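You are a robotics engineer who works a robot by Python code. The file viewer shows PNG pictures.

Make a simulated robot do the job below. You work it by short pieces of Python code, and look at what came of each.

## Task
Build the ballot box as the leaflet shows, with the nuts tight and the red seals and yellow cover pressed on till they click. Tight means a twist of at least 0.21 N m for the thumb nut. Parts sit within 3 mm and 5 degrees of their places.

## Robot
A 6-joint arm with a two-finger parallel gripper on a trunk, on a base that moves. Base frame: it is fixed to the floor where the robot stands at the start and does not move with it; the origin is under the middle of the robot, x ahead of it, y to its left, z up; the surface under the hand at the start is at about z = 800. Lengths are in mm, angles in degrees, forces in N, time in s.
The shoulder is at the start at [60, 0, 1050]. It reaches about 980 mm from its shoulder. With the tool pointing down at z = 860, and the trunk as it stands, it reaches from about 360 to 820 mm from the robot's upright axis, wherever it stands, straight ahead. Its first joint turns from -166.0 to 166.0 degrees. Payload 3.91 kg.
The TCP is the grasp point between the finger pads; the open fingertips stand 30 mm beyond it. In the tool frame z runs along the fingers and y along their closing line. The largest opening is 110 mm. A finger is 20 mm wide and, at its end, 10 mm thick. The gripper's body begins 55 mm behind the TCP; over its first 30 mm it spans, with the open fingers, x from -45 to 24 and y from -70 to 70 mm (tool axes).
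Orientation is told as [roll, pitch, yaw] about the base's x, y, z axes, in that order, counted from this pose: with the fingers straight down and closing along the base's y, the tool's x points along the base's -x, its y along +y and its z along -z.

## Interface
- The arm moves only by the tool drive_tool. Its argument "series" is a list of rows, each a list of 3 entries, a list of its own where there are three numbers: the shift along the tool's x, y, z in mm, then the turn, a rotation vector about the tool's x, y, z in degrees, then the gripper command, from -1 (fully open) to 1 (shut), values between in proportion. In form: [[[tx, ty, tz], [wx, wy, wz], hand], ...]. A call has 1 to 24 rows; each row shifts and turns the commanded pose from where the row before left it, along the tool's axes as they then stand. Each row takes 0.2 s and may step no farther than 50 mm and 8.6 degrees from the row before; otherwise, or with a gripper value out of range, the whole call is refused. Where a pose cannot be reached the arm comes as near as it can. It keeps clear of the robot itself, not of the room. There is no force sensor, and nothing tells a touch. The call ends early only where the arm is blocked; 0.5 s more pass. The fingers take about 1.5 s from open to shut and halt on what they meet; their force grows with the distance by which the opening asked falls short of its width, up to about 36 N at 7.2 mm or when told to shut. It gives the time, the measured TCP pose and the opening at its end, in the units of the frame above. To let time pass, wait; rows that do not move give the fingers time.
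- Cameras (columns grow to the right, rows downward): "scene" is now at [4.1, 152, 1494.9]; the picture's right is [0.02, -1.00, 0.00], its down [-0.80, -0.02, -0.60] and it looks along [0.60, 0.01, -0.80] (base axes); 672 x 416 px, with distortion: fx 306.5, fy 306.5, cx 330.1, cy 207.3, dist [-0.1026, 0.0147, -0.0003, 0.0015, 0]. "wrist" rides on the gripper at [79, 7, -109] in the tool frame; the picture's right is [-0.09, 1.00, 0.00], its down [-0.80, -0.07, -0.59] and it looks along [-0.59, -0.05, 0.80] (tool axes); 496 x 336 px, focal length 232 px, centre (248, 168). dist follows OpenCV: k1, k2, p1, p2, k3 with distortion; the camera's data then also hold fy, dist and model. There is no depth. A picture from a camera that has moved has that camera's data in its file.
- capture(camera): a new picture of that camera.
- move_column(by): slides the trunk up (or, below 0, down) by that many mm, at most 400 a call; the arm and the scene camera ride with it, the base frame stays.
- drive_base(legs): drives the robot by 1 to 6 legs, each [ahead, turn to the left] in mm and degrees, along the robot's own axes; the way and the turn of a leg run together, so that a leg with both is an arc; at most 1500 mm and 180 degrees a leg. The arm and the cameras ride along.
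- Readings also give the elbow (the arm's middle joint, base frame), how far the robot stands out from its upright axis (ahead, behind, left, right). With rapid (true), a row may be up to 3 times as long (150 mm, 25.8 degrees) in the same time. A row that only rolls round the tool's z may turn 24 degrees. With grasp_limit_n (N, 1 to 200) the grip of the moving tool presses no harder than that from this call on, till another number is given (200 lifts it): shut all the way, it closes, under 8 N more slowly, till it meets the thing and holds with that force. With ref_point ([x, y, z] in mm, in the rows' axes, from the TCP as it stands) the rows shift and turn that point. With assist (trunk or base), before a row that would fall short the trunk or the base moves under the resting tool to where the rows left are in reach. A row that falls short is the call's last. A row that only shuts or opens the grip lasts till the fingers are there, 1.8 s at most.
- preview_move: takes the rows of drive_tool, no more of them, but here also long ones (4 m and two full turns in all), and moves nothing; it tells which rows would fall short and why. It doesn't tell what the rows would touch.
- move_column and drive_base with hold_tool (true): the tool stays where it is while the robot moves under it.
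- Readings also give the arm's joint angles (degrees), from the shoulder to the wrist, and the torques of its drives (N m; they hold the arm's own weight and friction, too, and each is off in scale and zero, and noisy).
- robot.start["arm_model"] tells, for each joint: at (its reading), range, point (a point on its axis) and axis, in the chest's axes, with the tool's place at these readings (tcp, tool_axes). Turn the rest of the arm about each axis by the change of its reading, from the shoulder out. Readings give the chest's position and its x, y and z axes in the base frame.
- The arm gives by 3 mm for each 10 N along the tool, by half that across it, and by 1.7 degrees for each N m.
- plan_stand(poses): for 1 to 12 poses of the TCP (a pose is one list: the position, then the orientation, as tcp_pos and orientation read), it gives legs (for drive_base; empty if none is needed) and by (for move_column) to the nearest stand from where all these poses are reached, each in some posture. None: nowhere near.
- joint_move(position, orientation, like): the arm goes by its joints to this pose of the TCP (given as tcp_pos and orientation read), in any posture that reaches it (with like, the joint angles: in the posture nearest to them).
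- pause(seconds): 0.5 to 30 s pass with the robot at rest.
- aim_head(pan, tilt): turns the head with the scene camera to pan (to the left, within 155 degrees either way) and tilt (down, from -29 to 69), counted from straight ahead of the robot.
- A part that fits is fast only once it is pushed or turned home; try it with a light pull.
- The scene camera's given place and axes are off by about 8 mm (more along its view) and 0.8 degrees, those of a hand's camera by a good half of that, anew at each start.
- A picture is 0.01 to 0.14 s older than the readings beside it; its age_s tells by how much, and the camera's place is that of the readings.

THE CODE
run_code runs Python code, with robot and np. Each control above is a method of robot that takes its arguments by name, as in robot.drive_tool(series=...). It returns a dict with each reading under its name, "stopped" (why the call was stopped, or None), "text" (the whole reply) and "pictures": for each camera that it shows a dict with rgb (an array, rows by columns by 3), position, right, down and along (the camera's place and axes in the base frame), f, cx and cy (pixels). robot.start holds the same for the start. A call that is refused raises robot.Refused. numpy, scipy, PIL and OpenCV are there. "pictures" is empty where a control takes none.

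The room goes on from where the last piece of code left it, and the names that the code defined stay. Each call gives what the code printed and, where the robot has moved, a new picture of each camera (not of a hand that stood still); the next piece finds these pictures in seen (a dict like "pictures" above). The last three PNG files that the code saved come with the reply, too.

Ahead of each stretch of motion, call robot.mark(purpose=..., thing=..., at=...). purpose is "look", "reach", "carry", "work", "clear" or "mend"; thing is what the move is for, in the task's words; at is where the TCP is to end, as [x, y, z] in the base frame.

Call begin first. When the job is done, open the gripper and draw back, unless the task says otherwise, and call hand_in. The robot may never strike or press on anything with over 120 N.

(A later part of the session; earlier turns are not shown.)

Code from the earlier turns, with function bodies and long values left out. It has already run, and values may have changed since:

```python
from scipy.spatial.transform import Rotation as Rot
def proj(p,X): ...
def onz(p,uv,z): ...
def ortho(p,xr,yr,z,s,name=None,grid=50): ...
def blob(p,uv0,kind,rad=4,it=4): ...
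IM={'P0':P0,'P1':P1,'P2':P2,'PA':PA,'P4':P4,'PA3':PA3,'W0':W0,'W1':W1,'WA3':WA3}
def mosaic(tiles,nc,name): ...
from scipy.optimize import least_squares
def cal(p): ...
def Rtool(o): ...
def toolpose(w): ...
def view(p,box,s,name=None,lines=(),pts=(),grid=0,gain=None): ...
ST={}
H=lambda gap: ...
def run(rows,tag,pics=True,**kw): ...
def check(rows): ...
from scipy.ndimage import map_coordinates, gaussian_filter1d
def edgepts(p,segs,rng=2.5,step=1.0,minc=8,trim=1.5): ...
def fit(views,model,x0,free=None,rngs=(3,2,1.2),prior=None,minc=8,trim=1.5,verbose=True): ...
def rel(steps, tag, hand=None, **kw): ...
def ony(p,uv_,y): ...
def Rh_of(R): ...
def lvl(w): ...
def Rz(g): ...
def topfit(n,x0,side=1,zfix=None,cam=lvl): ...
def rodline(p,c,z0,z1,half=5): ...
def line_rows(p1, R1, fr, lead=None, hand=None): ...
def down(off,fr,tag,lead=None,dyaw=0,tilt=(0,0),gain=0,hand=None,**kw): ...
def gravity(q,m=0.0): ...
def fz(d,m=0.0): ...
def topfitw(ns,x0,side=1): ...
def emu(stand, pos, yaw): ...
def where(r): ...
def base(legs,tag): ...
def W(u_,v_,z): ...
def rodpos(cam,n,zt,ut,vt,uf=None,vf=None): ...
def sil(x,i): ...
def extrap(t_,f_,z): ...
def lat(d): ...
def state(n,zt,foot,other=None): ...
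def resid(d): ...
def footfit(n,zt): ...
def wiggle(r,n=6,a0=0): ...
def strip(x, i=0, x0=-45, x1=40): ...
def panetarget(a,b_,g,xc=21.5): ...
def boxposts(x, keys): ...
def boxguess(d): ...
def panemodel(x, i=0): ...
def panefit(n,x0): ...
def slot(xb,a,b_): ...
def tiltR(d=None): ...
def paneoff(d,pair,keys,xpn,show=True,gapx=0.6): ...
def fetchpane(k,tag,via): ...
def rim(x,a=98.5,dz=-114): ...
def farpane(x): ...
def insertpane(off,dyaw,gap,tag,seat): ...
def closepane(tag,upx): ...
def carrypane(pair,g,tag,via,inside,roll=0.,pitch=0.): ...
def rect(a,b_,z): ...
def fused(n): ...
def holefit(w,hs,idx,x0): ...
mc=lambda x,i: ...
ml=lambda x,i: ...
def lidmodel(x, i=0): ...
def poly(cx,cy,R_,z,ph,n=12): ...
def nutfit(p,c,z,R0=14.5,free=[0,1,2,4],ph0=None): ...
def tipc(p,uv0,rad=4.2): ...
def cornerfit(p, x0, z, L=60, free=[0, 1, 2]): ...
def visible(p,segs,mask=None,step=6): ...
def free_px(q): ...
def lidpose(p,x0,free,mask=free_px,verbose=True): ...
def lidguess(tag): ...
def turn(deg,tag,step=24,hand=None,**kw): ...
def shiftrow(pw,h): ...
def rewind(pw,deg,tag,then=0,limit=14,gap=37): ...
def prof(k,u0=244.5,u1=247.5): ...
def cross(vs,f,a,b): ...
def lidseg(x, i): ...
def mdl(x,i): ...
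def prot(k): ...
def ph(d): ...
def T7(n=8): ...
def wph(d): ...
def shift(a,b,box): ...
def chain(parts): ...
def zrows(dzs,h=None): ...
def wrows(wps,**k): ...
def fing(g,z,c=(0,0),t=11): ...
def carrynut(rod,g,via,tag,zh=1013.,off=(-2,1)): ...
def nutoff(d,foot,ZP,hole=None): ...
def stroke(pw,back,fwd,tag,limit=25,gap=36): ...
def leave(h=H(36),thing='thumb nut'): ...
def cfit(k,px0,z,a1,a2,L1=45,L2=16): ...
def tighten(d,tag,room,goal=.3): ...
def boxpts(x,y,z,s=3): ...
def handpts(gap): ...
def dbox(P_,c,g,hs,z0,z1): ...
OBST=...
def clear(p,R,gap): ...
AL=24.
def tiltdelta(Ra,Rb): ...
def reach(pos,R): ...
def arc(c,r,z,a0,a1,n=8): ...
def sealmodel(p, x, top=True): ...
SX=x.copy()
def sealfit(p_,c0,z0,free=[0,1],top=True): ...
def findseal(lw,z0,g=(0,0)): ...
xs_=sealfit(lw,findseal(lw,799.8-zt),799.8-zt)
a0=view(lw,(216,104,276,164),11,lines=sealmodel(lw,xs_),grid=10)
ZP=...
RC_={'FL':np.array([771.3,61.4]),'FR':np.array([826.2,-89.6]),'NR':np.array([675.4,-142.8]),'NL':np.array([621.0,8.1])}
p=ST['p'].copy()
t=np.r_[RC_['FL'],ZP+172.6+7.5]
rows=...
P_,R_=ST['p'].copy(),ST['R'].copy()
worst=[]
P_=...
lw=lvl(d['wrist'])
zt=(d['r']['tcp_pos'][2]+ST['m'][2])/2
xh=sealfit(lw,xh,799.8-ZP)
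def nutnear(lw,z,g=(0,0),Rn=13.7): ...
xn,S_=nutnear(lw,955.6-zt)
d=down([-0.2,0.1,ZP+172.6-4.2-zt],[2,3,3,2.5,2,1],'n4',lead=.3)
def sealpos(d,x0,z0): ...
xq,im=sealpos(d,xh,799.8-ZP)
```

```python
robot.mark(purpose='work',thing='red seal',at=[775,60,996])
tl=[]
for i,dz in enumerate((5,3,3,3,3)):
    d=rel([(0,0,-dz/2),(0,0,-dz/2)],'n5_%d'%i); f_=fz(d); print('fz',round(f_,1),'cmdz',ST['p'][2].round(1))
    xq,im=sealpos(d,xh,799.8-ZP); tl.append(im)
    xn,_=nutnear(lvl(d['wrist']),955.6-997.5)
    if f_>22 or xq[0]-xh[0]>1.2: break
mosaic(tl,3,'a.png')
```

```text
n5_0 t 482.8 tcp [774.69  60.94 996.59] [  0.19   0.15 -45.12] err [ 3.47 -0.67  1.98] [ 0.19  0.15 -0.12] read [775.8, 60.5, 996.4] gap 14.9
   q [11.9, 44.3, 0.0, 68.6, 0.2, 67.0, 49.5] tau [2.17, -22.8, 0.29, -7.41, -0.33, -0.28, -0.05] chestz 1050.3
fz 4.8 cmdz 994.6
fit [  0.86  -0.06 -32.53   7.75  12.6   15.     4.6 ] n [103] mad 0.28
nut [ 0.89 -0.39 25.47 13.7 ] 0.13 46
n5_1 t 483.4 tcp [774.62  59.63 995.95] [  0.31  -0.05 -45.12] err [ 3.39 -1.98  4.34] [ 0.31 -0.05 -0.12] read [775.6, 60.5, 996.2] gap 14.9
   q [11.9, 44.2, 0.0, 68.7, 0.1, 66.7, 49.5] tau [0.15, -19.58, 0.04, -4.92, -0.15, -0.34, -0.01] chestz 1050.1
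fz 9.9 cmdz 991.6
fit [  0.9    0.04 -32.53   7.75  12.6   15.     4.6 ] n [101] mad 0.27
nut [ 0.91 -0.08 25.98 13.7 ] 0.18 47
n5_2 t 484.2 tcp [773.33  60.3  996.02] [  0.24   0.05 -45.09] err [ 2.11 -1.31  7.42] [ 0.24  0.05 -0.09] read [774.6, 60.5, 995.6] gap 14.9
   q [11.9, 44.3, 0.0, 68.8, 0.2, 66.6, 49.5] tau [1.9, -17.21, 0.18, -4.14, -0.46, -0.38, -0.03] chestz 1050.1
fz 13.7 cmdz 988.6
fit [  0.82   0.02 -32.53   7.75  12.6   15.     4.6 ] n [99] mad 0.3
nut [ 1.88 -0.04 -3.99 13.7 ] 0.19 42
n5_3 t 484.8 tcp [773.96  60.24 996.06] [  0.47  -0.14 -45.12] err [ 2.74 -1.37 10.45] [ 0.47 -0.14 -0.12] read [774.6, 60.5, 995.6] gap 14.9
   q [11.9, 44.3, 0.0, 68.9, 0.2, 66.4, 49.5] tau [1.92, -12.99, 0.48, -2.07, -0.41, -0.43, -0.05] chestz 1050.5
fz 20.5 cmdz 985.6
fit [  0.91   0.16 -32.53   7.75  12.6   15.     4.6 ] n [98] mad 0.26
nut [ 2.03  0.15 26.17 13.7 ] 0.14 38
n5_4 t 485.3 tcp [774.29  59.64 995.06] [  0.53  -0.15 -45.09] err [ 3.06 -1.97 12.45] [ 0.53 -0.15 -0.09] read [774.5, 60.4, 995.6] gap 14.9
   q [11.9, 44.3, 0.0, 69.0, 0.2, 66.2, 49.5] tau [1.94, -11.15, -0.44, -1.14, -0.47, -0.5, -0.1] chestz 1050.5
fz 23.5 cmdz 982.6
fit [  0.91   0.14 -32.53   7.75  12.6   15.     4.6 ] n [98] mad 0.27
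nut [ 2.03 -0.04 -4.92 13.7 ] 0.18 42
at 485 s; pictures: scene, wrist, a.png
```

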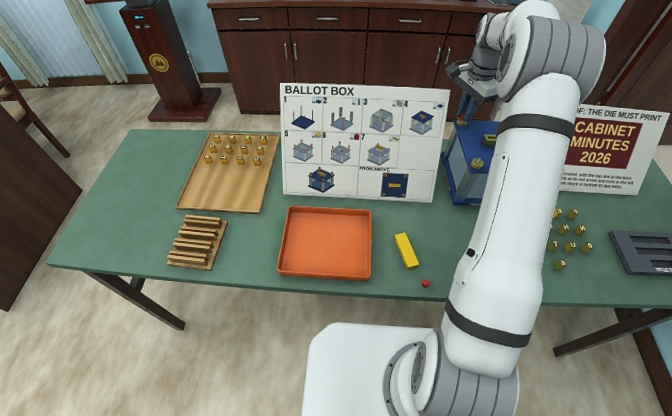

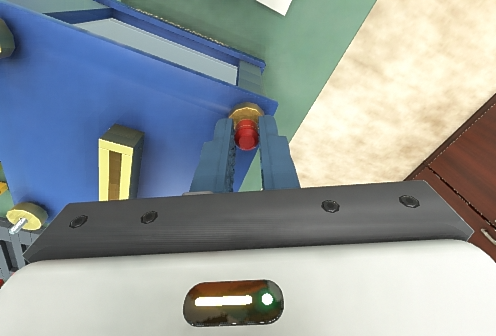

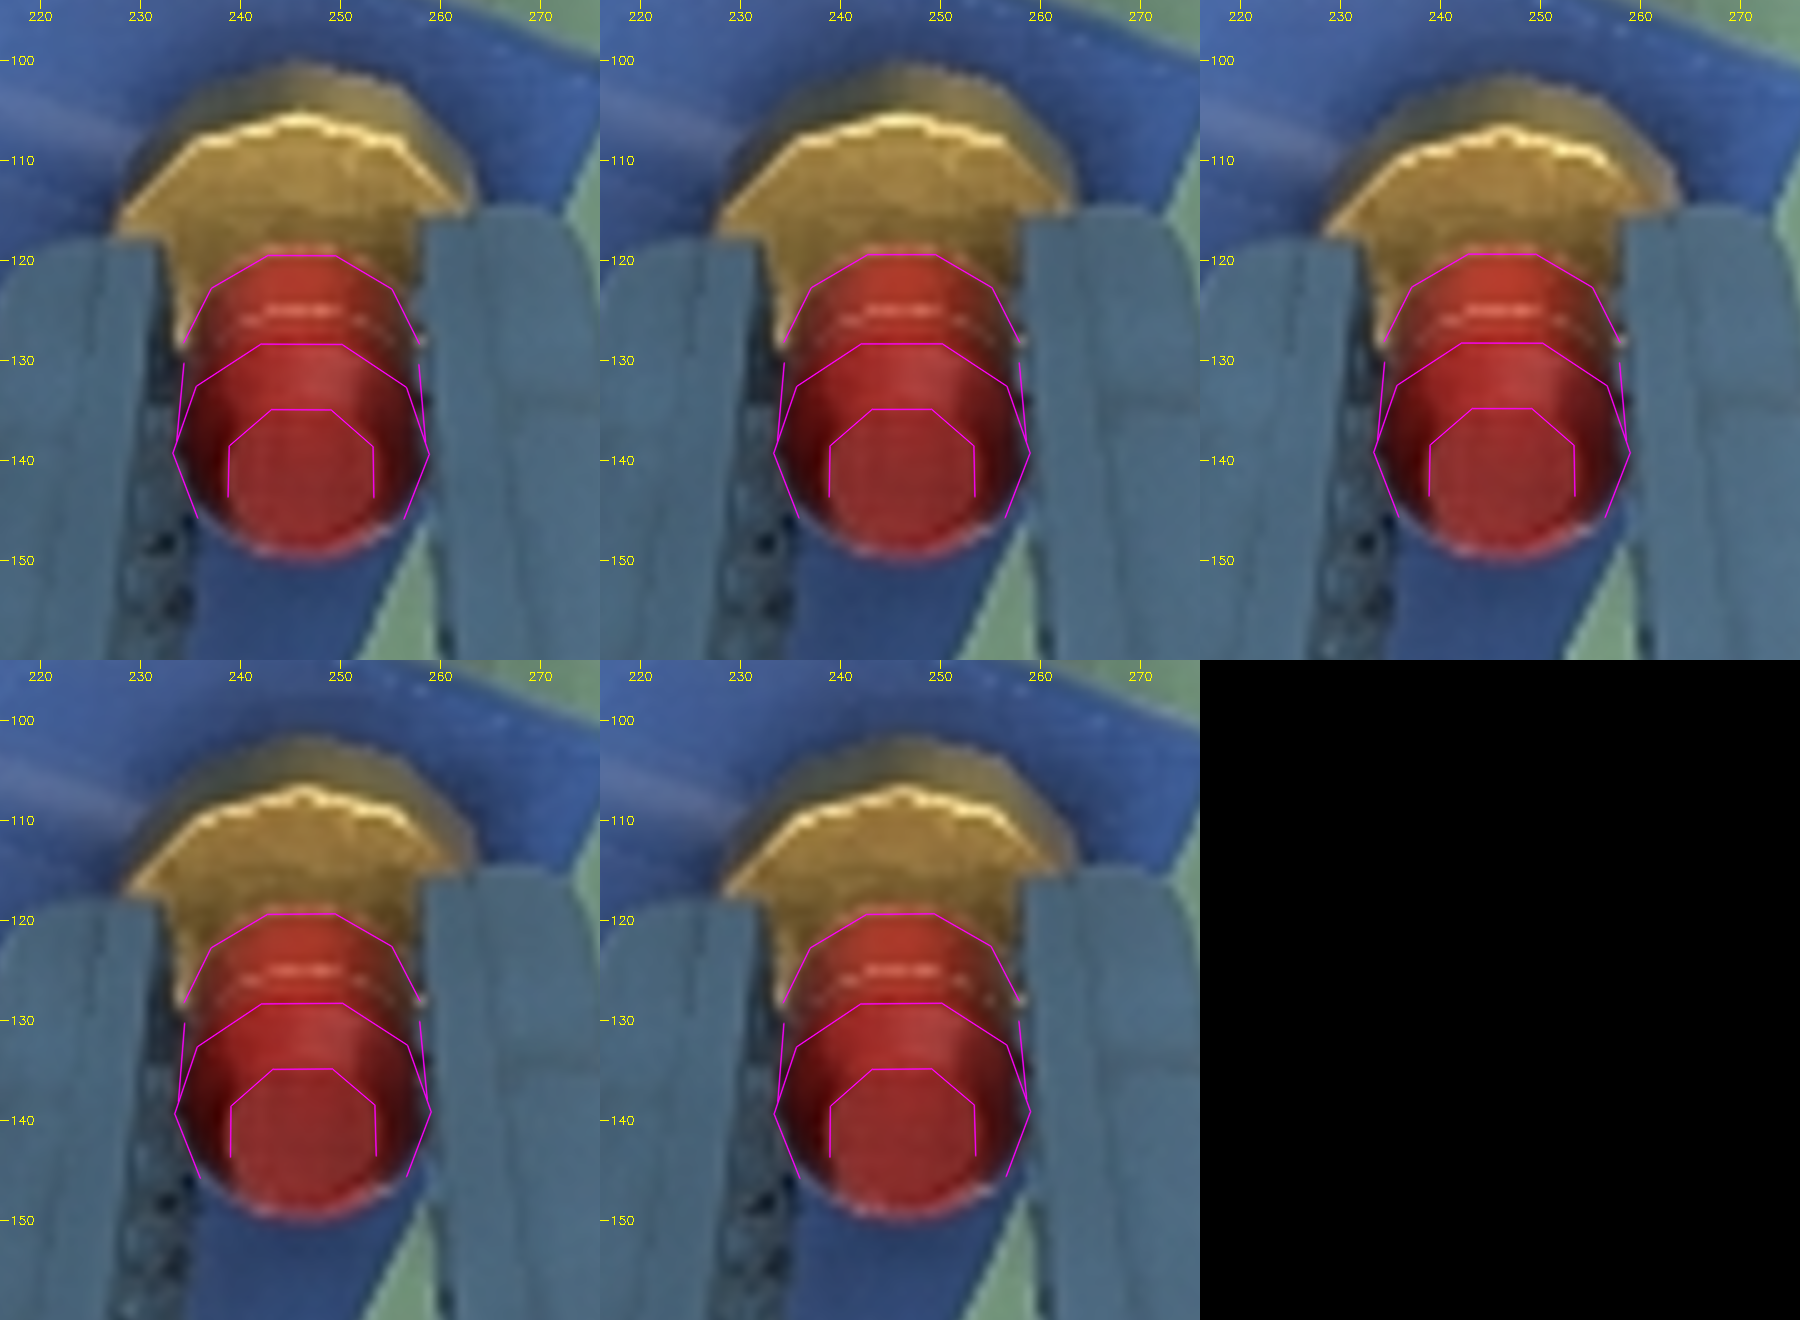

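```python
d=rel([(0,0,7),(0,0,5),(0,0,2.5)],'n6'); print('fz',round(fz(d),1),'cmdz',ST['p'][2].round(1))
xq,im=sealpos(d,xh,799.8-ZP); xn,_=nutnear(lvl(d['wrist']),955.6-997.5); mosaic([im],1,'a.png')
```

```text
n6 t 486.1 tcp [773.86  60.83 995.45] [  0.02   0.34 -45.17] err [ 2.63 -0.78 -1.66] [ 0.02  0.34 -0.17] read [775.0, 60.5, 995.6] gap 14.9
   q [11.9, 44.3, 0.0, 68.5, 0.2, 67.3, 49.5] tau [1.38, -28.4, 0.01, -10.07, -0.42, -0.69, -0.05] chestz 1049.3
fz -4.2 cmdz 997.1
fit [  0.6    0.01 -32.53   7.75  12.6   15.     4.6 ] n [106] mad 0.29
nut [ 1.67 -0.35 -4.4  13.7 ] 0.17 41
at 486 s; pictures: scene, wrist, a.png
```

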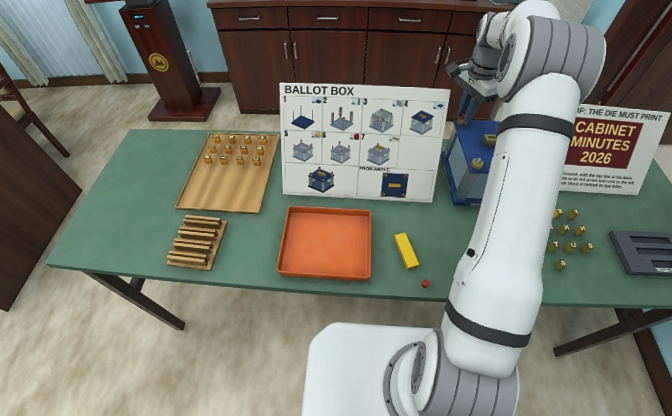

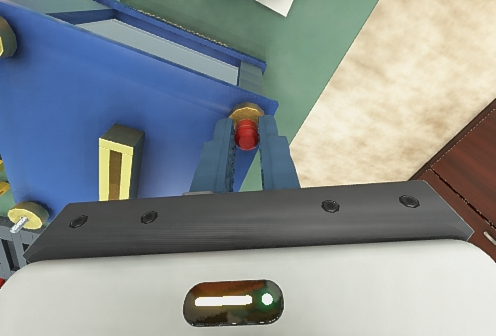

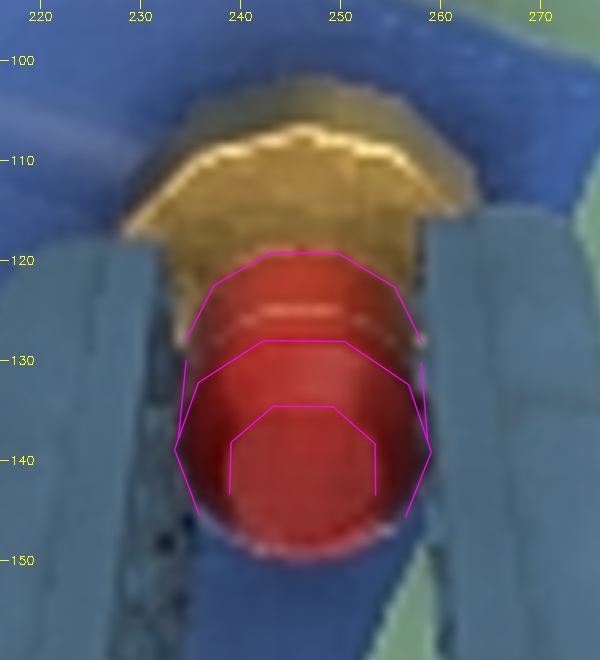

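```python
OBST['FL']=((774.6,59.6),0,(13,13),945,980)
OBST['stick']=((631,-533),16.6,(62,106),800,826); OBST['cube']=((618,-706),16.6,(11,13),800,828)
s3=np.array([571.5,-681.3]); G3_=140.; R3=Rtool([0,AL,G3_]); up=-R3[:,2]; fw=Rz(G3_)@[1,0,0]
T3=np.r_[s3,805.6]-3*fw+30*up; print(T3,clear(T3,R3,26))
C3=T3+[-1.5,1.2,0]
def plan3():
    p=ST['p'].copy()
    return chain([wrows([((p[0],p[1],1060),-48),((720,-230,1065),-120),((600,-560,1010),Rtool([0,12,-195])),(C3+[0,0,110],R3),(C3+[0,0,55],R3)],v=44,blend=30),zrows([-7,-3])])
def worstof(rows,gap,skip=('table',)):
    P_,R_=ST['p'].copy(),ST['R'].copy(); worst=[]
    for t_,w_,h in rows:
        P_=P_+R_@np.array(t_,float); R_=R_@Rot.from_rotvec(np.radians(w_)).as_matrix(); worst.append(min([v[0] for k,v in clear(P_+[2,-1,0],R_,gap).items() if k not in skip]+[99]))
    return worst
sv=ST['h']; ST['h']=H(26); rows=plan3(); ST['h']=sv
print(len(rows),worstof(rows,26)); ok=check(rows); print(ok)
if ok:
    rr=[[[0,0,2],[0,0,0],1],[[0,0,0],[0,0,0],H(26)]]
    robot.mark(purpose='clear',thing='red seal',at=[775,60,1050])
    r=robot.drive_tool(series=rr); ST['p']=ST['p']+ST['R']@[0,0,2]; ST['h']=H(26); print(r['finger_gap'])
    robot.mark(purpose='reach',thing='red seal',at=[float(a) for a in T3])
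    d=run(plan3(),'o0')
    lw=lvl(d['wrist']); zt=(d['r']['tcp_pos'][2]+ST['m'][2])/2
    view(lw,(166,50,326,200),6,'a.png',grid=10)
```

```text
[ 564.45078297 -675.38500459  833.00636373] {'stick': (10.6, 'fing'), 'cube': (22.8, 'fing'), 'table': (1.7, 'fing')}
28 [8.3, 99, 99, 99, 99, 99, 99, 99, 99, 99, 99, 99, 99, 99, 99, 99, 99, 99, 99, 99, 99, 99, 99, 99, 99, 99, 99, 99]
True
25.8
o0 t 493.4 tcp [ 566.12 -676.46  877.54] [ -0.21  24.01 139.88] err [ 3.17 -2.27 -0.47] [-0.21  0.01 -0.12] read [565.8, -677.3, 877.3] gap 25.8
   q [74.8, 67.4, 0.0, 44.8, 10.5, 45.5, 155.7] tau [-0.36, -29.58, 0.17, -7.92, 0.11, -0.48, -0.02] chestz 1049.7
at 493 s; pictures: scene, wrist, a.png
```

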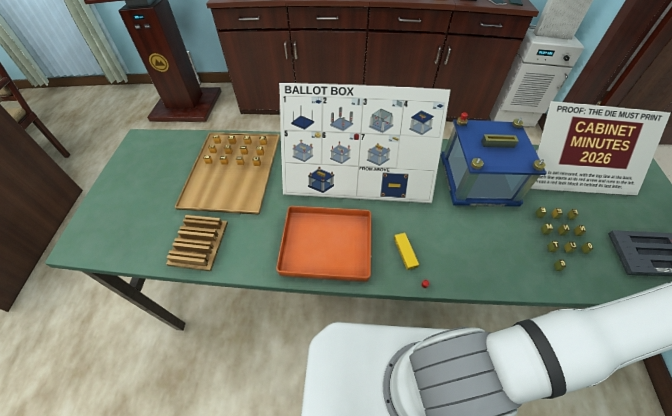

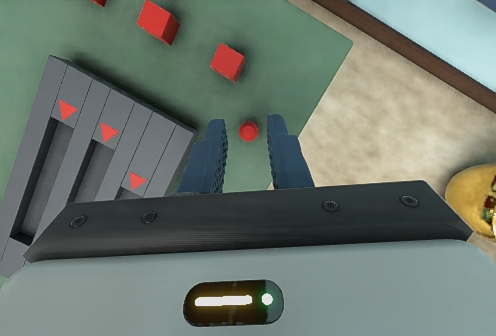

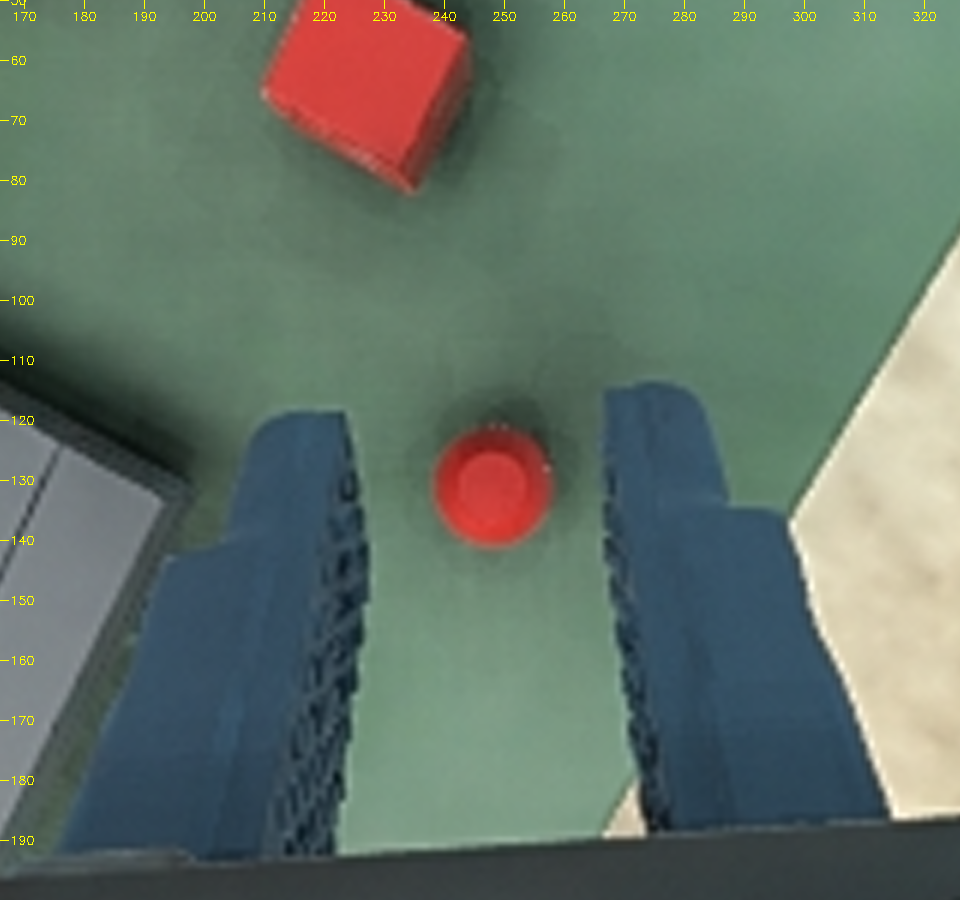

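```python
def circfit(lw,g,z,R0=7.75,free=[0,1,2]):
    return fit([lw],lambda x,i:arc(x[:2],x[2],z,0,360,12),[g[0],g[1],R0],free=free,rngs=(2.5,1.5,1),trim=.3,minc=6)
xs_=circfit(lw,onz(lw,(248,131),812.4-zt)[0],812.4-zt)
d=down([xs_[0]+9.2,xs_[1],833.2-zt],[1.5,2.5,2.3,1.5,.9,.4,.2],'o1',lead=.45)
lw=lvl(d['wrist']); zt=(d['r']['tcp_pos'][2]+ST['m'][2])/2; xs_=circfit(lw,findseal(lw,799.8-zt,(-9.2,0)),812.4-zt); print(fz(d),zt)
a0=view(lw,(206,100,286,170),8,lines=arc(xs_[:2],xs_[2],812.4-zt,0,360,24),grid=10)
if abs(xs_[0]+9.2)<3 and abs(xs_[1])<3:
    mv=np.array([xs_[0]+9.2,xs_[1],min(0,833.4-zt)]); pre=[]
    if np.linalg.norm(mv)>1.2: pre=[[(ST['R'].T@Rz(G3_)@mv).round(3).tolist(),[0,0,0],ST['h']],[[0,0,0],[0,0,0],ST['h']]]; zt+=mv[2]
    d=run(pre+[[[0,0,0],[0,0,0],1]],'o2'); ZP=(d['r']['tcp_pos'][2]+ST['m'][2]+2*zt)/4; print('pick z',ZP,fz(d))
    lw=lvl(d['wrist']); xh=circfit(lw,findseal(lw,799.8-ZP,(-9.2,0)),812.4-ZP)
mosaic([a0,view(lw,(206,100,286,170),8,lines=arc(xh[:2],xh[2],812.4-ZP,0,360,24),grid=10)],2,'a.png')
```

```text
fit [-9.79 -0.36  7.85] n [59] mad 0.13
o1 t 495.1 tcp [ 566.01 -674.66  833.67] [ -0.22  23.94 139.87] err [ 2.37 -0.37 -0.12] [-0.22 -0.06 -0.13] read [565.5, -675.7, 833.3] gap 25.8
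   q [74.8, 70.7, 0.0, 45.0, 11.2, 42.1, 154.7] tau [1.19, -30.46, -0.11, -8.03, 0.14, -0.33, -0.06] chestz 1049.7
fit [-10.62   0.63   7.91] n [81] mad 0.15
0.8379005514607892 833.4838308327014
o2 t 496.3 tcp [ 565.77 -678.34  833.57] [ -0.29  24.15 139.83] err [ 1.45 -2.66 -0.13] [-0.29  0.15 -0.17] read [565.7, -677.5, 833.8] gap 14.9
   q [74.9, 71.1, 0.0, 44.0, 11.1, 42.6, 154.9] tau [0.01, -29.75, 0.26, -7.61, 0.08, -0.37, -0.04] chestz 1049.7
pick z 833.5436772388925 1.9676356092967904
fit [-9.14  0.03  7.93] n [75] mad 0.24
at 496 s; pictures: scene, wrist, a.png
```

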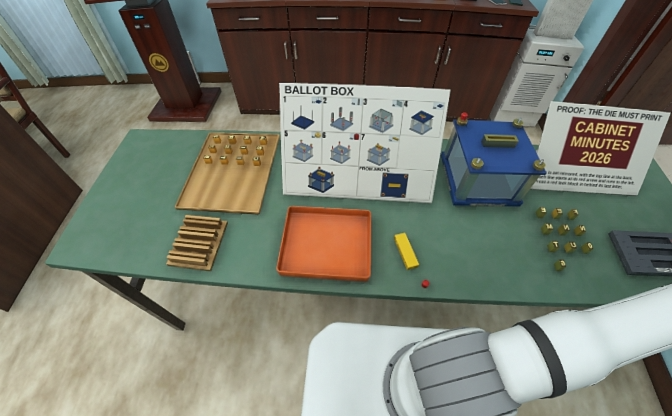

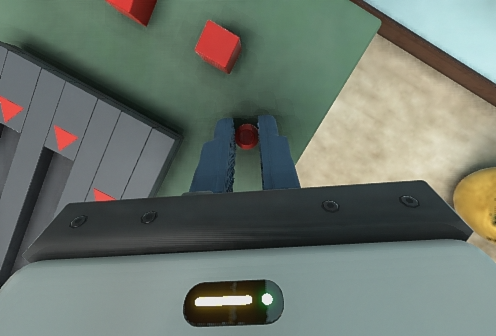

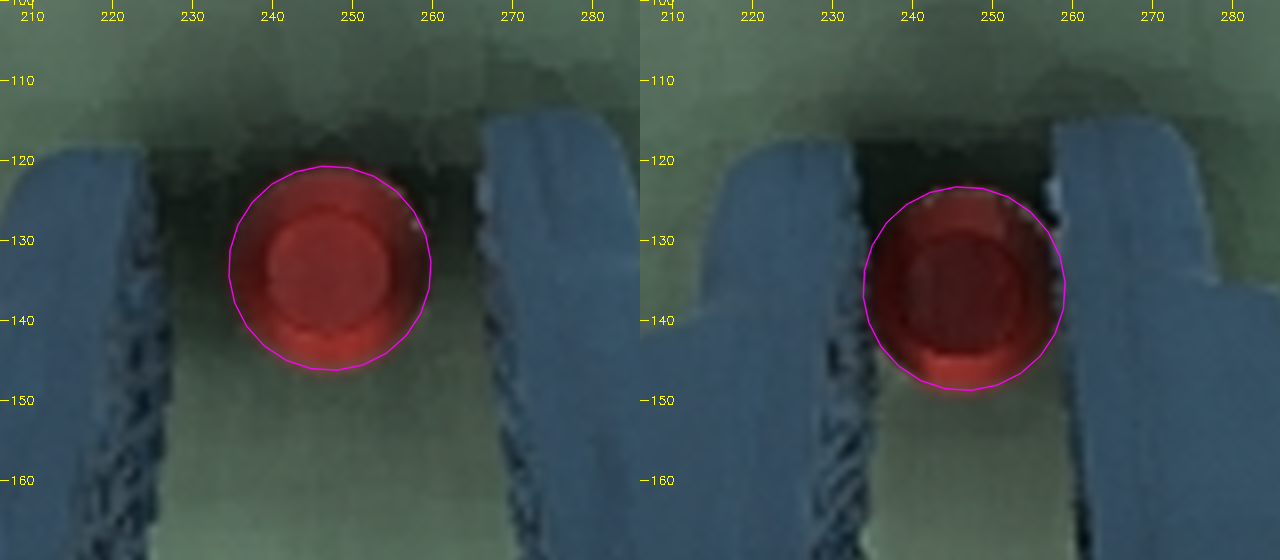

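```python
GF=-165.; RF=Rtool([0,AL,GF]); rod=np.array([828.2,-90.8])
t=np.r_[rod+[-2,1.2],ZP+172.6+7.5]-Rz(GF)@[xh[0],xh[1],0]
robot.mark(purpose='carry',thing='red seal',at=[float(t[0]),float(t[1]),997])
p=ST['p'].copy()
rows=chain([zrows([4,12]),wrows([(p+[-3,5,80],R3),((715,-300,1055),Rtool([0,AL,178])),(t+[0,0,46],RF),(t+[0,0,20],RF)],v=42,blend=40),zrows([-9,-6,-3.5,-1.5])])
print(len(rows),worstof(rows,15))
if check(rows): d=run(rows,'o3')
lw=lvl(d['wrist']); zt=(d['r']['tcp_pos'][2]+ST['m'][2])/2; xh=circfit(lw,xh,812.4-ZP)
view(lw,(216,100,276,166),13,'a.png',lines=arc(xh[:2],xh[2],812.4-ZP,0,360,24),grid=5)
```

```text
25 [16.8, 20.2, 99, 99, 99, 99, 99, 99, 99, 99, 99, 99, 99, 99, 99, 99, 99, 99, 99, 99, 99, 20.2, 14.2, 10.7, 9.2]
o3 t 502.0 tcp [ 818.24  -93.02 1013.87] [  -0.38   24.59 -165.46] err [ 0.87 -1.09  0.23] [-0.38  0.59 -0.46] read [820.3, -94.8, 1015.6] gap 14.9
   q [27.7, 40.2, 0.0, 76.1, 15.9, 42.7, 144.3] tau [0.19, -23.8, -0.24, -7.79, 0.2, -0.36, -0.06] chestz 1049.7
fit [-8.64 -0.04  7.74] n [70] mad 0.23
at 502 s; pictures: scene, wrist, a.png
```

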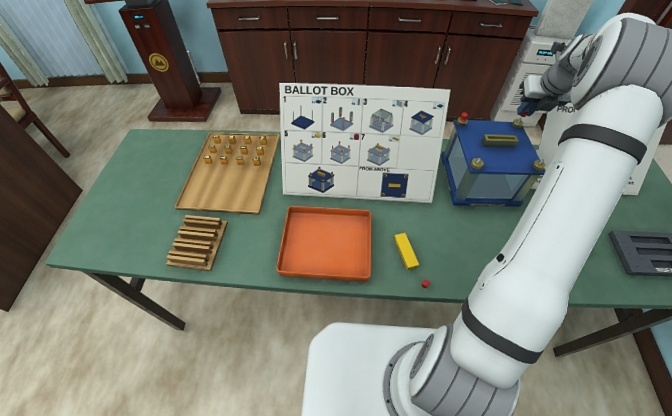

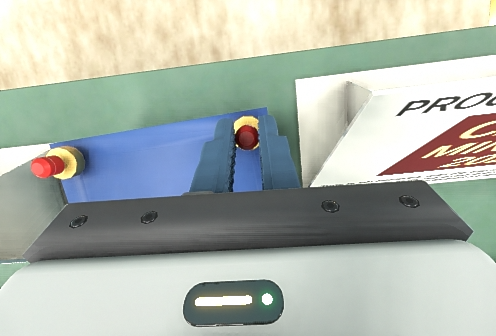

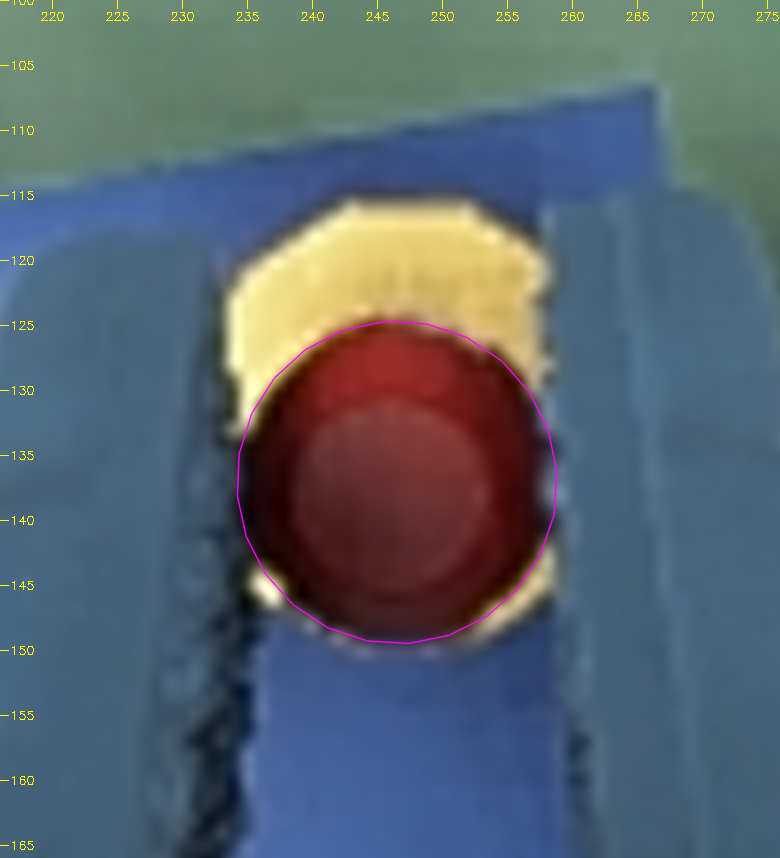

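```python
def ptsfit(lw,pts,z,g,Rn=13.85):
    P_=onz(lw,np.array(pts,float),z)[:,:2]
    best=None
    for ph in(0,10,20):
        def f(x):
            r=P_-x[:2]; a=np.degrees(np.arctan2(r[:,1],r[:,0])); dl=np.radians((a-x[2])%30-15)
            return np.linalg.norm(r,axis=1)*np.cos(dl)-Rn*np.cos(np.radians(15))
        s=least_squares(f,[g[0],g[1],ph])
        if best is None or s.cost<best.cost: best=s
    return best.x,best.fun
def yellowedge(lw,cpx,angs,r0,r1):
    im=lw['rgb'].astype(float); F=im[...,1]-im[...,2]*.9+.2*im[...,0]; out=[]
    for a in np.radians(angs):
        rs=np.arange(r0,r1,.1); P_=np.c_[cpx[0]+rs*np.sin(a),cpx[1]-rs*np.cos(a)]; v=map_coordinates(im[...,1],P_.T[::-1],order=1)
        g=gaussian_filter1d(v,3,order=1); i=np.argmin(g); out.append(P_[i])
    return np.array(out)
E_=np.vstack([yellowedge(lw,(247,132),np.arange(-42,36,6),13,22),yellowedge(lw,(247,132),[143,148,153,216,219],15.5,20)])
xn,res_=ptsfit(lw,E_,955.6-zt,(-10,0)); print(xn.round(2),res_.round(2))
tf=fit([lw],lambda x,i:arc(x[:2],x[2],814.8-ZP,0,360,10),[xh[0],xh[1],4.6],rngs=(1.5,1),trim=.2,minc=3)
view(lw,(222,106,272,156),16,'a.png',lines=poly(xn[0],xn[1],13.85,955.6-zt,xn[2])+arc(tf[:2],tf[2],814.8-ZP,0,360,24),pts=E_)
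print('offset',(xn[:2]-xh[:2]).round(2),(xn[:2]-tf[:2]).round(2))
```

```text
[-9.23 -1.16 11.73] [-0.27 -0.26 -0.31 -0.26 -0.28  0.13  0.08  0.05  0.04  0.03  0.05 -0.28
 -0.14 -0.63 -0.31 -0.25 -0.04 -0.15]
fit [-8.28 -0.25  4.59] n [50] mad 0.19
offset [-0.59 -1.13] [-0.95 -0.92]
at 502 s; pictures: a.png
```

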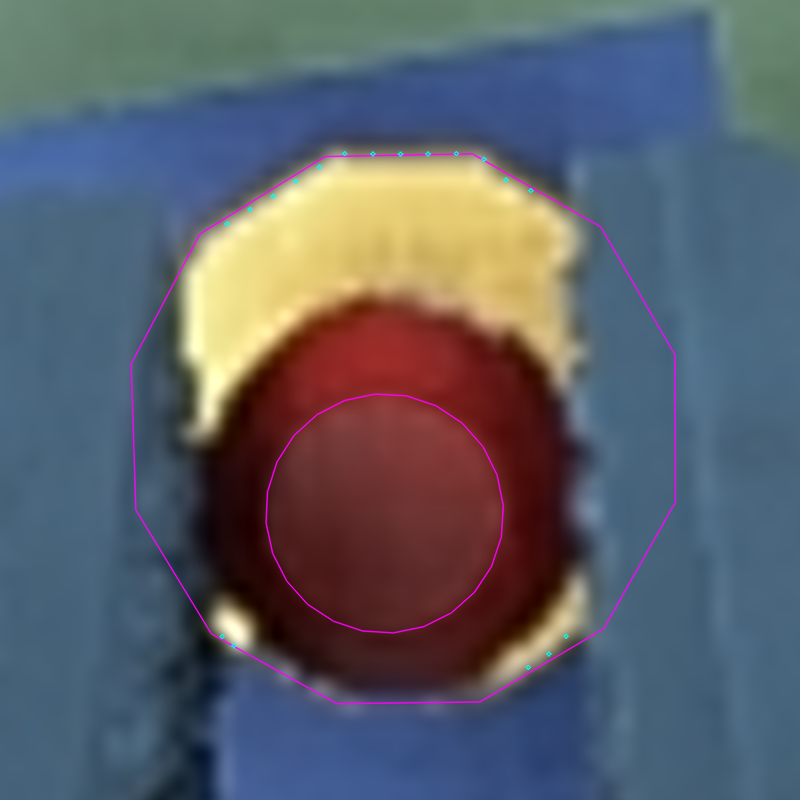

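```python
def zmeas(d): return (d['r']['tcp_pos'][2]+toolpose(d['wrist'])[0][2])/2
def pressseal(d,ZP,tag,f0):
    z=zmeas(d); bias=z-ST['p'][2]; seat=ZP+172.6-9.3; tl=[view(d['wrist'],(216,94,276,160),8,grid=10)]
    robot.mark(purpose='work',thing='red seal',at=[float(ST['m'][0]),float(ST['m'][1]),float(seat)])
    tot=z-seat+10.5
    d=down([0,0,-tot],[3,3,2.5,2.5,2,1],tag+'a'); z1=zmeas(d); print('pressed: load',round(fz(d)-f0,1),'z',round(z1,1),'seat expected',round(seat,1)); tl.append(view(d['wrist'],(216,94,276,160),8,grid=10))
    d=down([0,0,z1+2.8-bias-ST['p'][2]],[3,2,1],tag+'b'); print('pulled: load',round(fz(d)-f0,1),'z',round(zmeas(d),1),'free would be',round(ST['p'][2]+bias,1)); tl.append(view(d['wrist'],(216,94,276,160),8,grid=10))
    mosaic(tl,3,'a.png'); return d
f0=fz(d)
d=down([-0.6,-1.0,ZP+172.6-4.5-zt],[2,3,3,2.5,2,1],'o4',lead=.3); print('fz',fz(d)-f0,lat(d),zmeas(d))
if fz(d)-f0<4.5 and zmeas(d)<ZP+172.6-2.5: d=pressseal(d,ZP,'o5',f0)
else: view(d['wrist'],(216,100,276,166),13,'a.png',grid=5)
```

```text
o4 t 503.4 tcp [ 820.46  -92.29 1001.73] [  -0.38   24.47 -165.45] err [ 2.76 -1.47  1.18] [-0.38  0.47 -0.45] read [821.3, -93.6, 1002.2] gap 14.9
   q [27.6, 41.0, 0.0, 76.8, 16.3, 41.3, 143.8] tau [0.41, -23.7, -0.24, -7.73, 0.22, -0.42, -0.06] chestz 1049.7
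fz 0.35341746119979733 (np.float64(0.7), -1.4) 1001.9664170024164
o5a t 504.8 tcp [820.39 -93.96 997.67] [   0.05   25.14 -165.32] err [ 2.7  -3.14 12.74] [ 0.05  1.14 -0.32] read [819.9, -92.8, 997.4] gap 14.9
   q [27.6, 41.3, 0.0, 77.4, 16.8, 39.8, 143.2] tau [0.68, -10.13, 0.09, -0.23, -0.46, 0.74, -0.09] chestz 1049.9
pressed: load 23.4 z 997.5 seat expected 996.8
o5b t 505.6 tcp [821.08 -92.57 996.17] [  -0.41   23.99 -165.37] err [ 3.39 -1.75 -2.75] [-0.41 -0.01 -0.37] read [820.3, -94.4, 996.4] gap 15.0
   q [27.6, 41.4, 0.0, 76.6, 16.0, 41.5, 144.1] tau [1.16, -27.46, 0.14, -10.56, -0.02, -1.01, -0.03] chestz 1049.4
pulled: load -5.8 z 996.3 free would be 1000.3
at 506 s; pictures: scene, wrist, a.png
```

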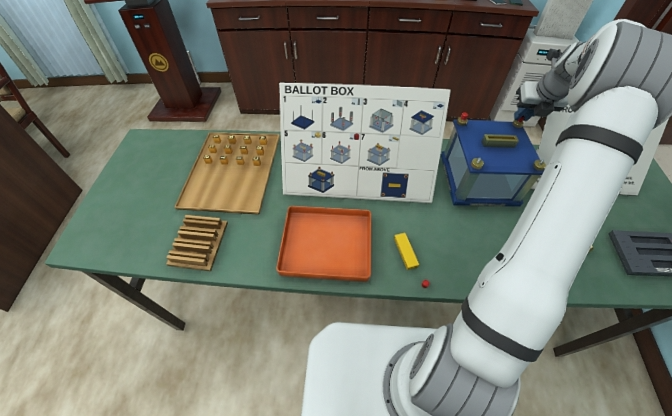

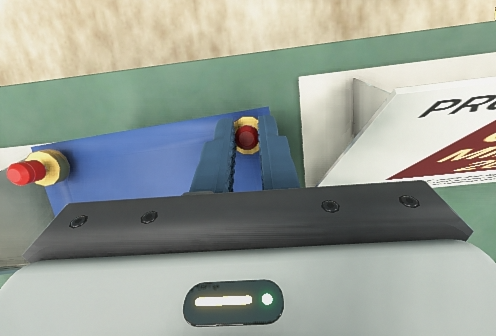

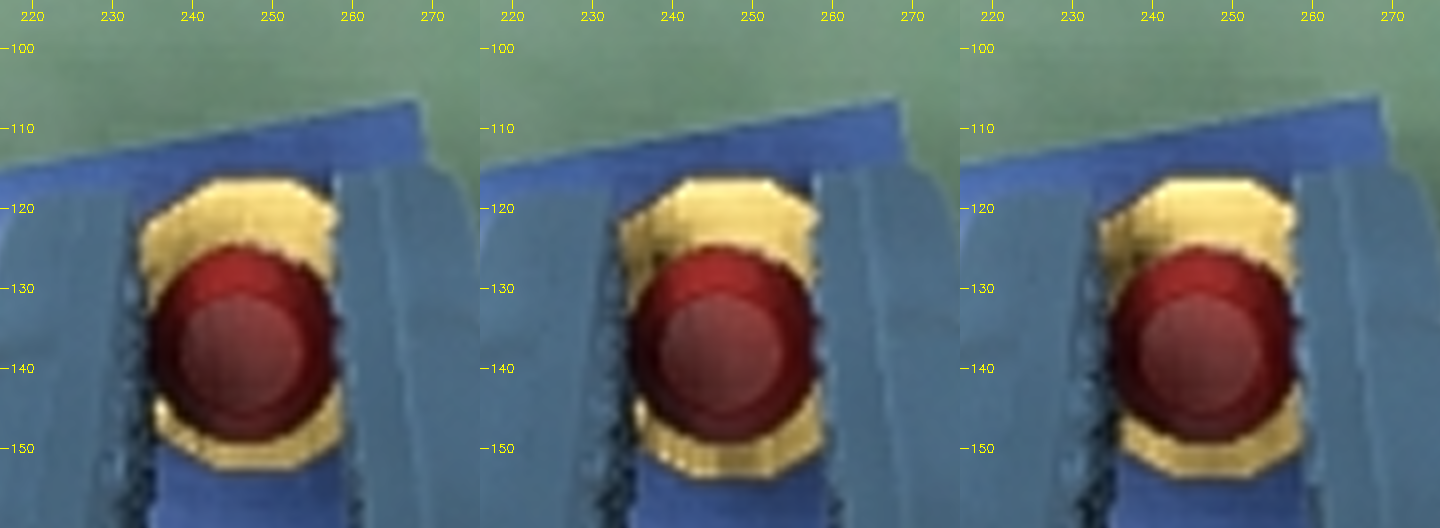

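```python
def leaveseal():
    p=ST['p']; robot.mark(purpose='clear',thing='red seal',at=[float(p[0]),float(p[1]),float(p[2]+60)])
    rows=chain([zrows([-2.5]),[[[0,0,0],[0,0,0],H(27)]]]); return rows
OBST['FR']=((828.2,-90.8),0,(13,13),945,980)
rows=leaveseal()
rows=chain([rows,zrows([12,25,22,8])])
d=run(rows,'p0')
robot.mark(purpose='reach',thing='red seal',at=[346,46,832])
d=base([[-105,0]],'p1')
s=cal(d['scene']); q=blob(s,proj(s,[345,46.5,808])[0],'red',rad=7); print(q,onz(s,q,808).round(1), 'earlier',onz(cal(IM['o5bs']),blob(IM['o5bs'],(425,283),'red',rad=7),808).round(1))
ortho(s,(300,520),(-20,220),815,4,'a.png',grid=25)
```

```text
p0 t 507.4 tcp [ 819.51  -93.06 1065.56] [   0.04   24.3  -165.24] err [ 1.82 -2.24  2.15] [ 0.04  0.3  -0.24] read [820.6, -93.4, 1065.5] gap 26.6
   q [27.5, 37.9, 0.0, 72.1, 13.6, 48.8, 147.1] tau [-0.59, -23.01, 0.5, -7.87, 0.03, -0.4, 0.02] chestz 1049.7
p1 None [-55.6 -23.   -0.3] tcp [ 716.9 -123.  1064.4] cmd [ 713.  -119.8 1063.4] [   0.     24.28 -165.24] [  -0.     24.   -164.98]
[421.41242529 243.23709473] [[342.9  47.7 808. ]] earlier [[343.7  47.4 808. ]]
at 509 s; pictures: scene, wrist, a.png
```

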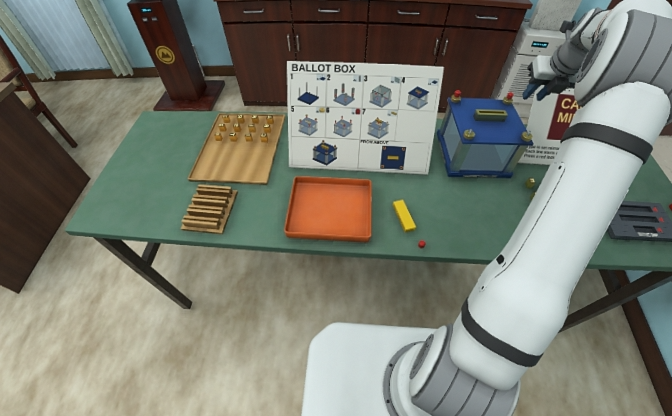

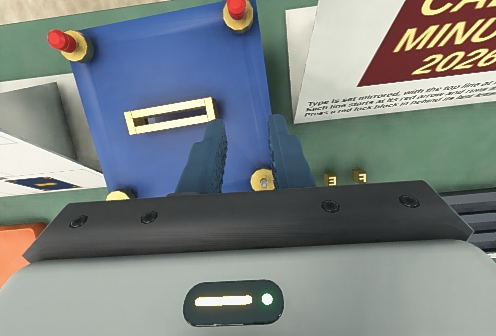

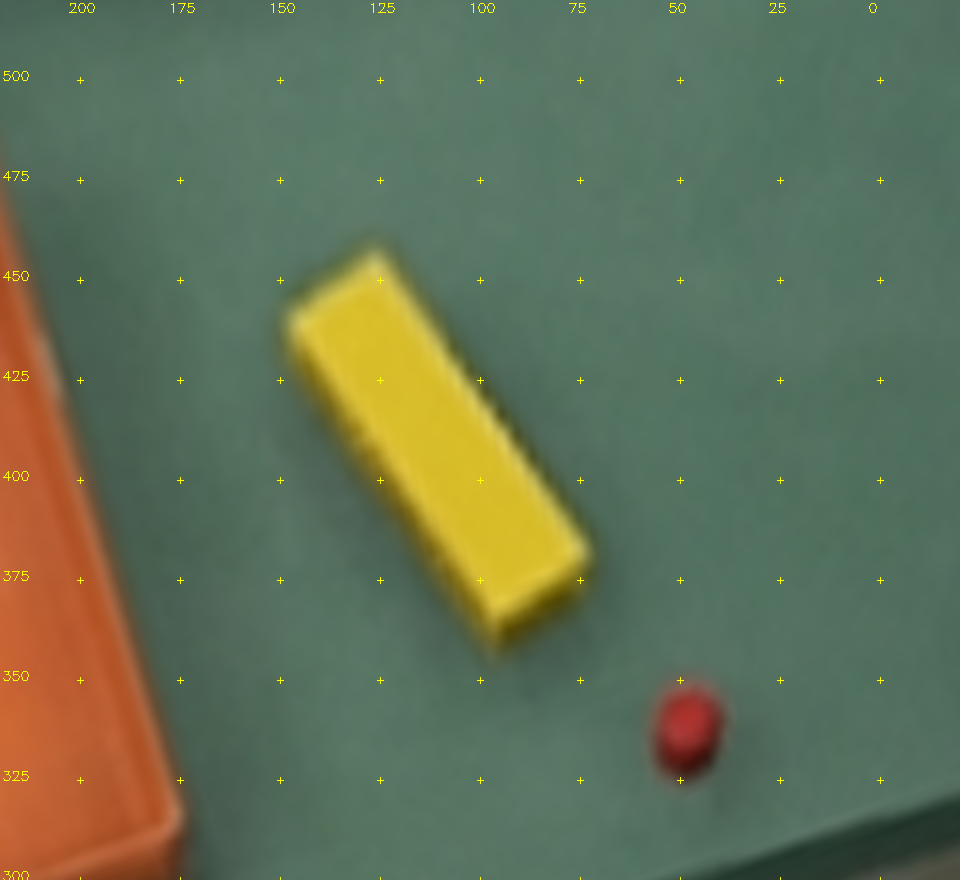

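```python
OBST['NL']=((624,6.6),0,(13,13),945,973); OBST['cover']=((411,110),35,(46,14),800,816)
c=np.array([345.2,46.6])+[-2.8,1.2]
rows=chain([wrows([((520,-20,1040),Rtool([0,10,-156])),((c[0]+5,c[1]-2,935),-150),((c[0],c[1],882),-150)],v=42,blend=35),zrows([-7,-3])])
print(len(rows),worstof(rows,27))
if check(rows): d=run(rows,'p2')
lw=lvl(d['wrist']); zt=zmeas(d); xs_=sealfit(lw,findseal(lw,799.8-zt),799.8-zt)
view(lw,(216,80,276,140),14,'a.png',lines=sealmodel(lw,xs_))
```

```text
15 [99, 99, 99, 99, 99, 99, 99, 99, 99, 99, 99, 99, 99, 99, 99]
p2 t 512.1 tcp [350.58  47.99 870.88] [   0.15    0.45 -150.19] err [ 8.18  0.18 -1.12] [ 0.15  0.45 -0.19] read [349.9, 47.5, 871.1] gap 26.6
   q [4.7, 21.1, 0.0, 138.6, -0.2, 20.0, 162.1] tau [-0.09, -13.92, 0.37, -3.61, 0.04, 0.0, -0.04] chestz 1049.8
fit [  4.24  -1.76 -71.19   7.75  12.6   15.     4.6 ] n [95] mad 0.15
at 512 s; pictures: scene, wrist, a.png
```

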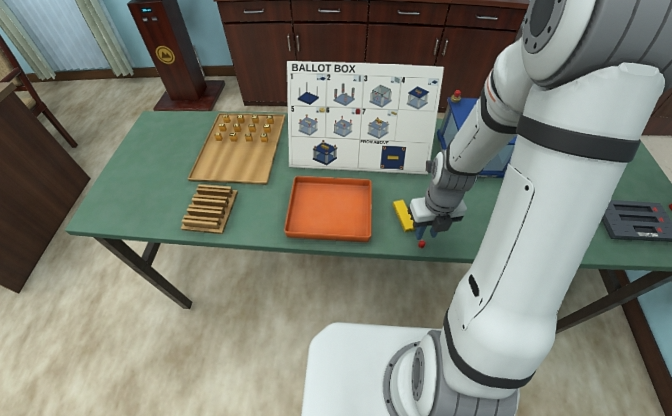

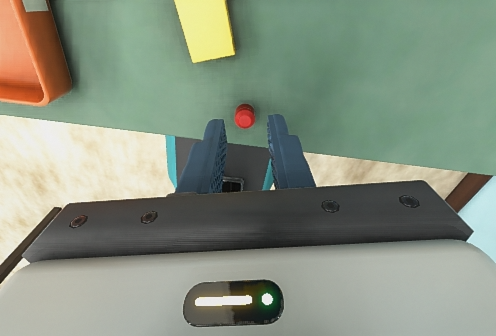

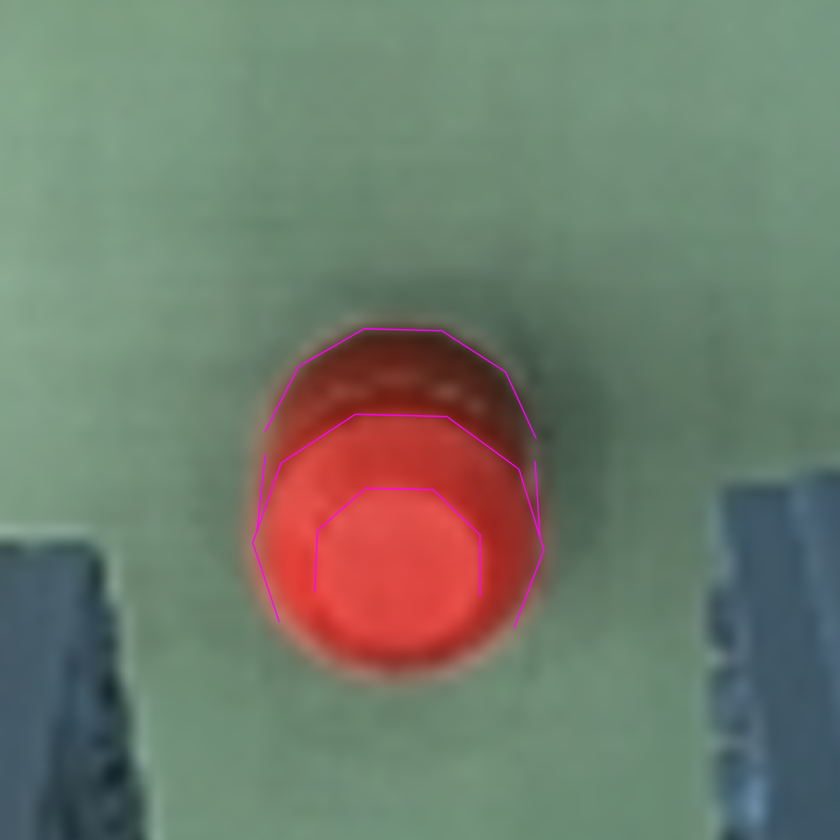

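```python
def takeseal(d,xs_,tag,gain=1.0):
    zt=zmeas(d)
    d=down([(xs_[0]-.5)*gain,xs_[1]*gain,831.8-zt],[1.5,2.5,2.2,1.4,.7,.3],tag+'a',lead=.45)
    lw=lvl(d['wrist']); zt=zmeas(d); g=findseal(lw,799.8-zt); xs_=sealfit(lw,g+[.8,0,0],799.8-zt); print(fz(d),zt)
    tl=[view(lw,(216,104,276,164),10,lines=sealmodel(lw,xs_),grid=10)]; ZP=xh=None
    if abs(xs_[0])<4.5 and abs(xs_[1])<3:
        mv=np.array([xs_[0]-.6,xs_[1],min(0,832.3-zt)]); pre=[]
        if np.linalg.norm(mv)>1.3: pre=[[[-mv[0],mv[1],-mv[2]],[0,0,0],ST['h']],[[0,0,0],[0,0,0],ST['h']]]; zt+=mv[2]; xs_[:2]-=mv[:2]
        d=run(pre+[[[0,0,0],[0,0,0],1]],tag+'b'); ZP=(zmeas(d)+zt)/2; print('pick z',ZP,fz(d))
        lw=lvl(d['wrist']); xh=sealfit(lw,[xs_[0],0],799.8-ZP); tl.append(view(lw,(216,104,276,164),10,lines=sealmodel(lw,xh),grid=10))
    mosaic(tl,len(tl),'a.png'); return d,ZP,xh
d,ZP,xh=takeseal(d,xs_,'p3',gain=.6)
```

```text
p3a t 513.7 tcp [345.29  47.43 831.4 ] [   0.06    0.37 -150.32] err [ 5.36 -0.18 -1.41] [ 0.06  0.37 -0.32] read [345.9, 45.1, 831.8] gap 26.6
   q [4.8, 27.3, 0.0, 139.4, -0.3, 13.0, 162.1] tau [-0.04, -14.3, -0.31, -2.9, -0.07, -0.03, 0.01] chestz 1049.8
fit [  0.21  -0.64 -31.8    7.75  12.6   15.     4.6 ] n [118] mad 0.19
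-5.465184982434837 831.5988225937361
p3b t 514.5 tcp [345.49  47.52 831.19] [   0.06    0.37 -150.32] err [ 5.56 -0.08 -1.62] [ 0.06  0.37 -0.32] read [346.1, 45.2, 831.6] gap 15.4
   q [4.8, 27.3, 0.0, 139.4, -0.3, 13.0, 162.1] tau [-0.23, -14.68, -0.03, -2.54, -0.06, 0.04, -0.07] chestz 1049.8
pick z 831.4980992918986 -6.875226955807945
fit [  0.73  -0.07 -31.7    7.75  12.6   15.     4.6 ] n [101] mad 0.25
at 515 s; pictures: scene, wrist, a.png
```

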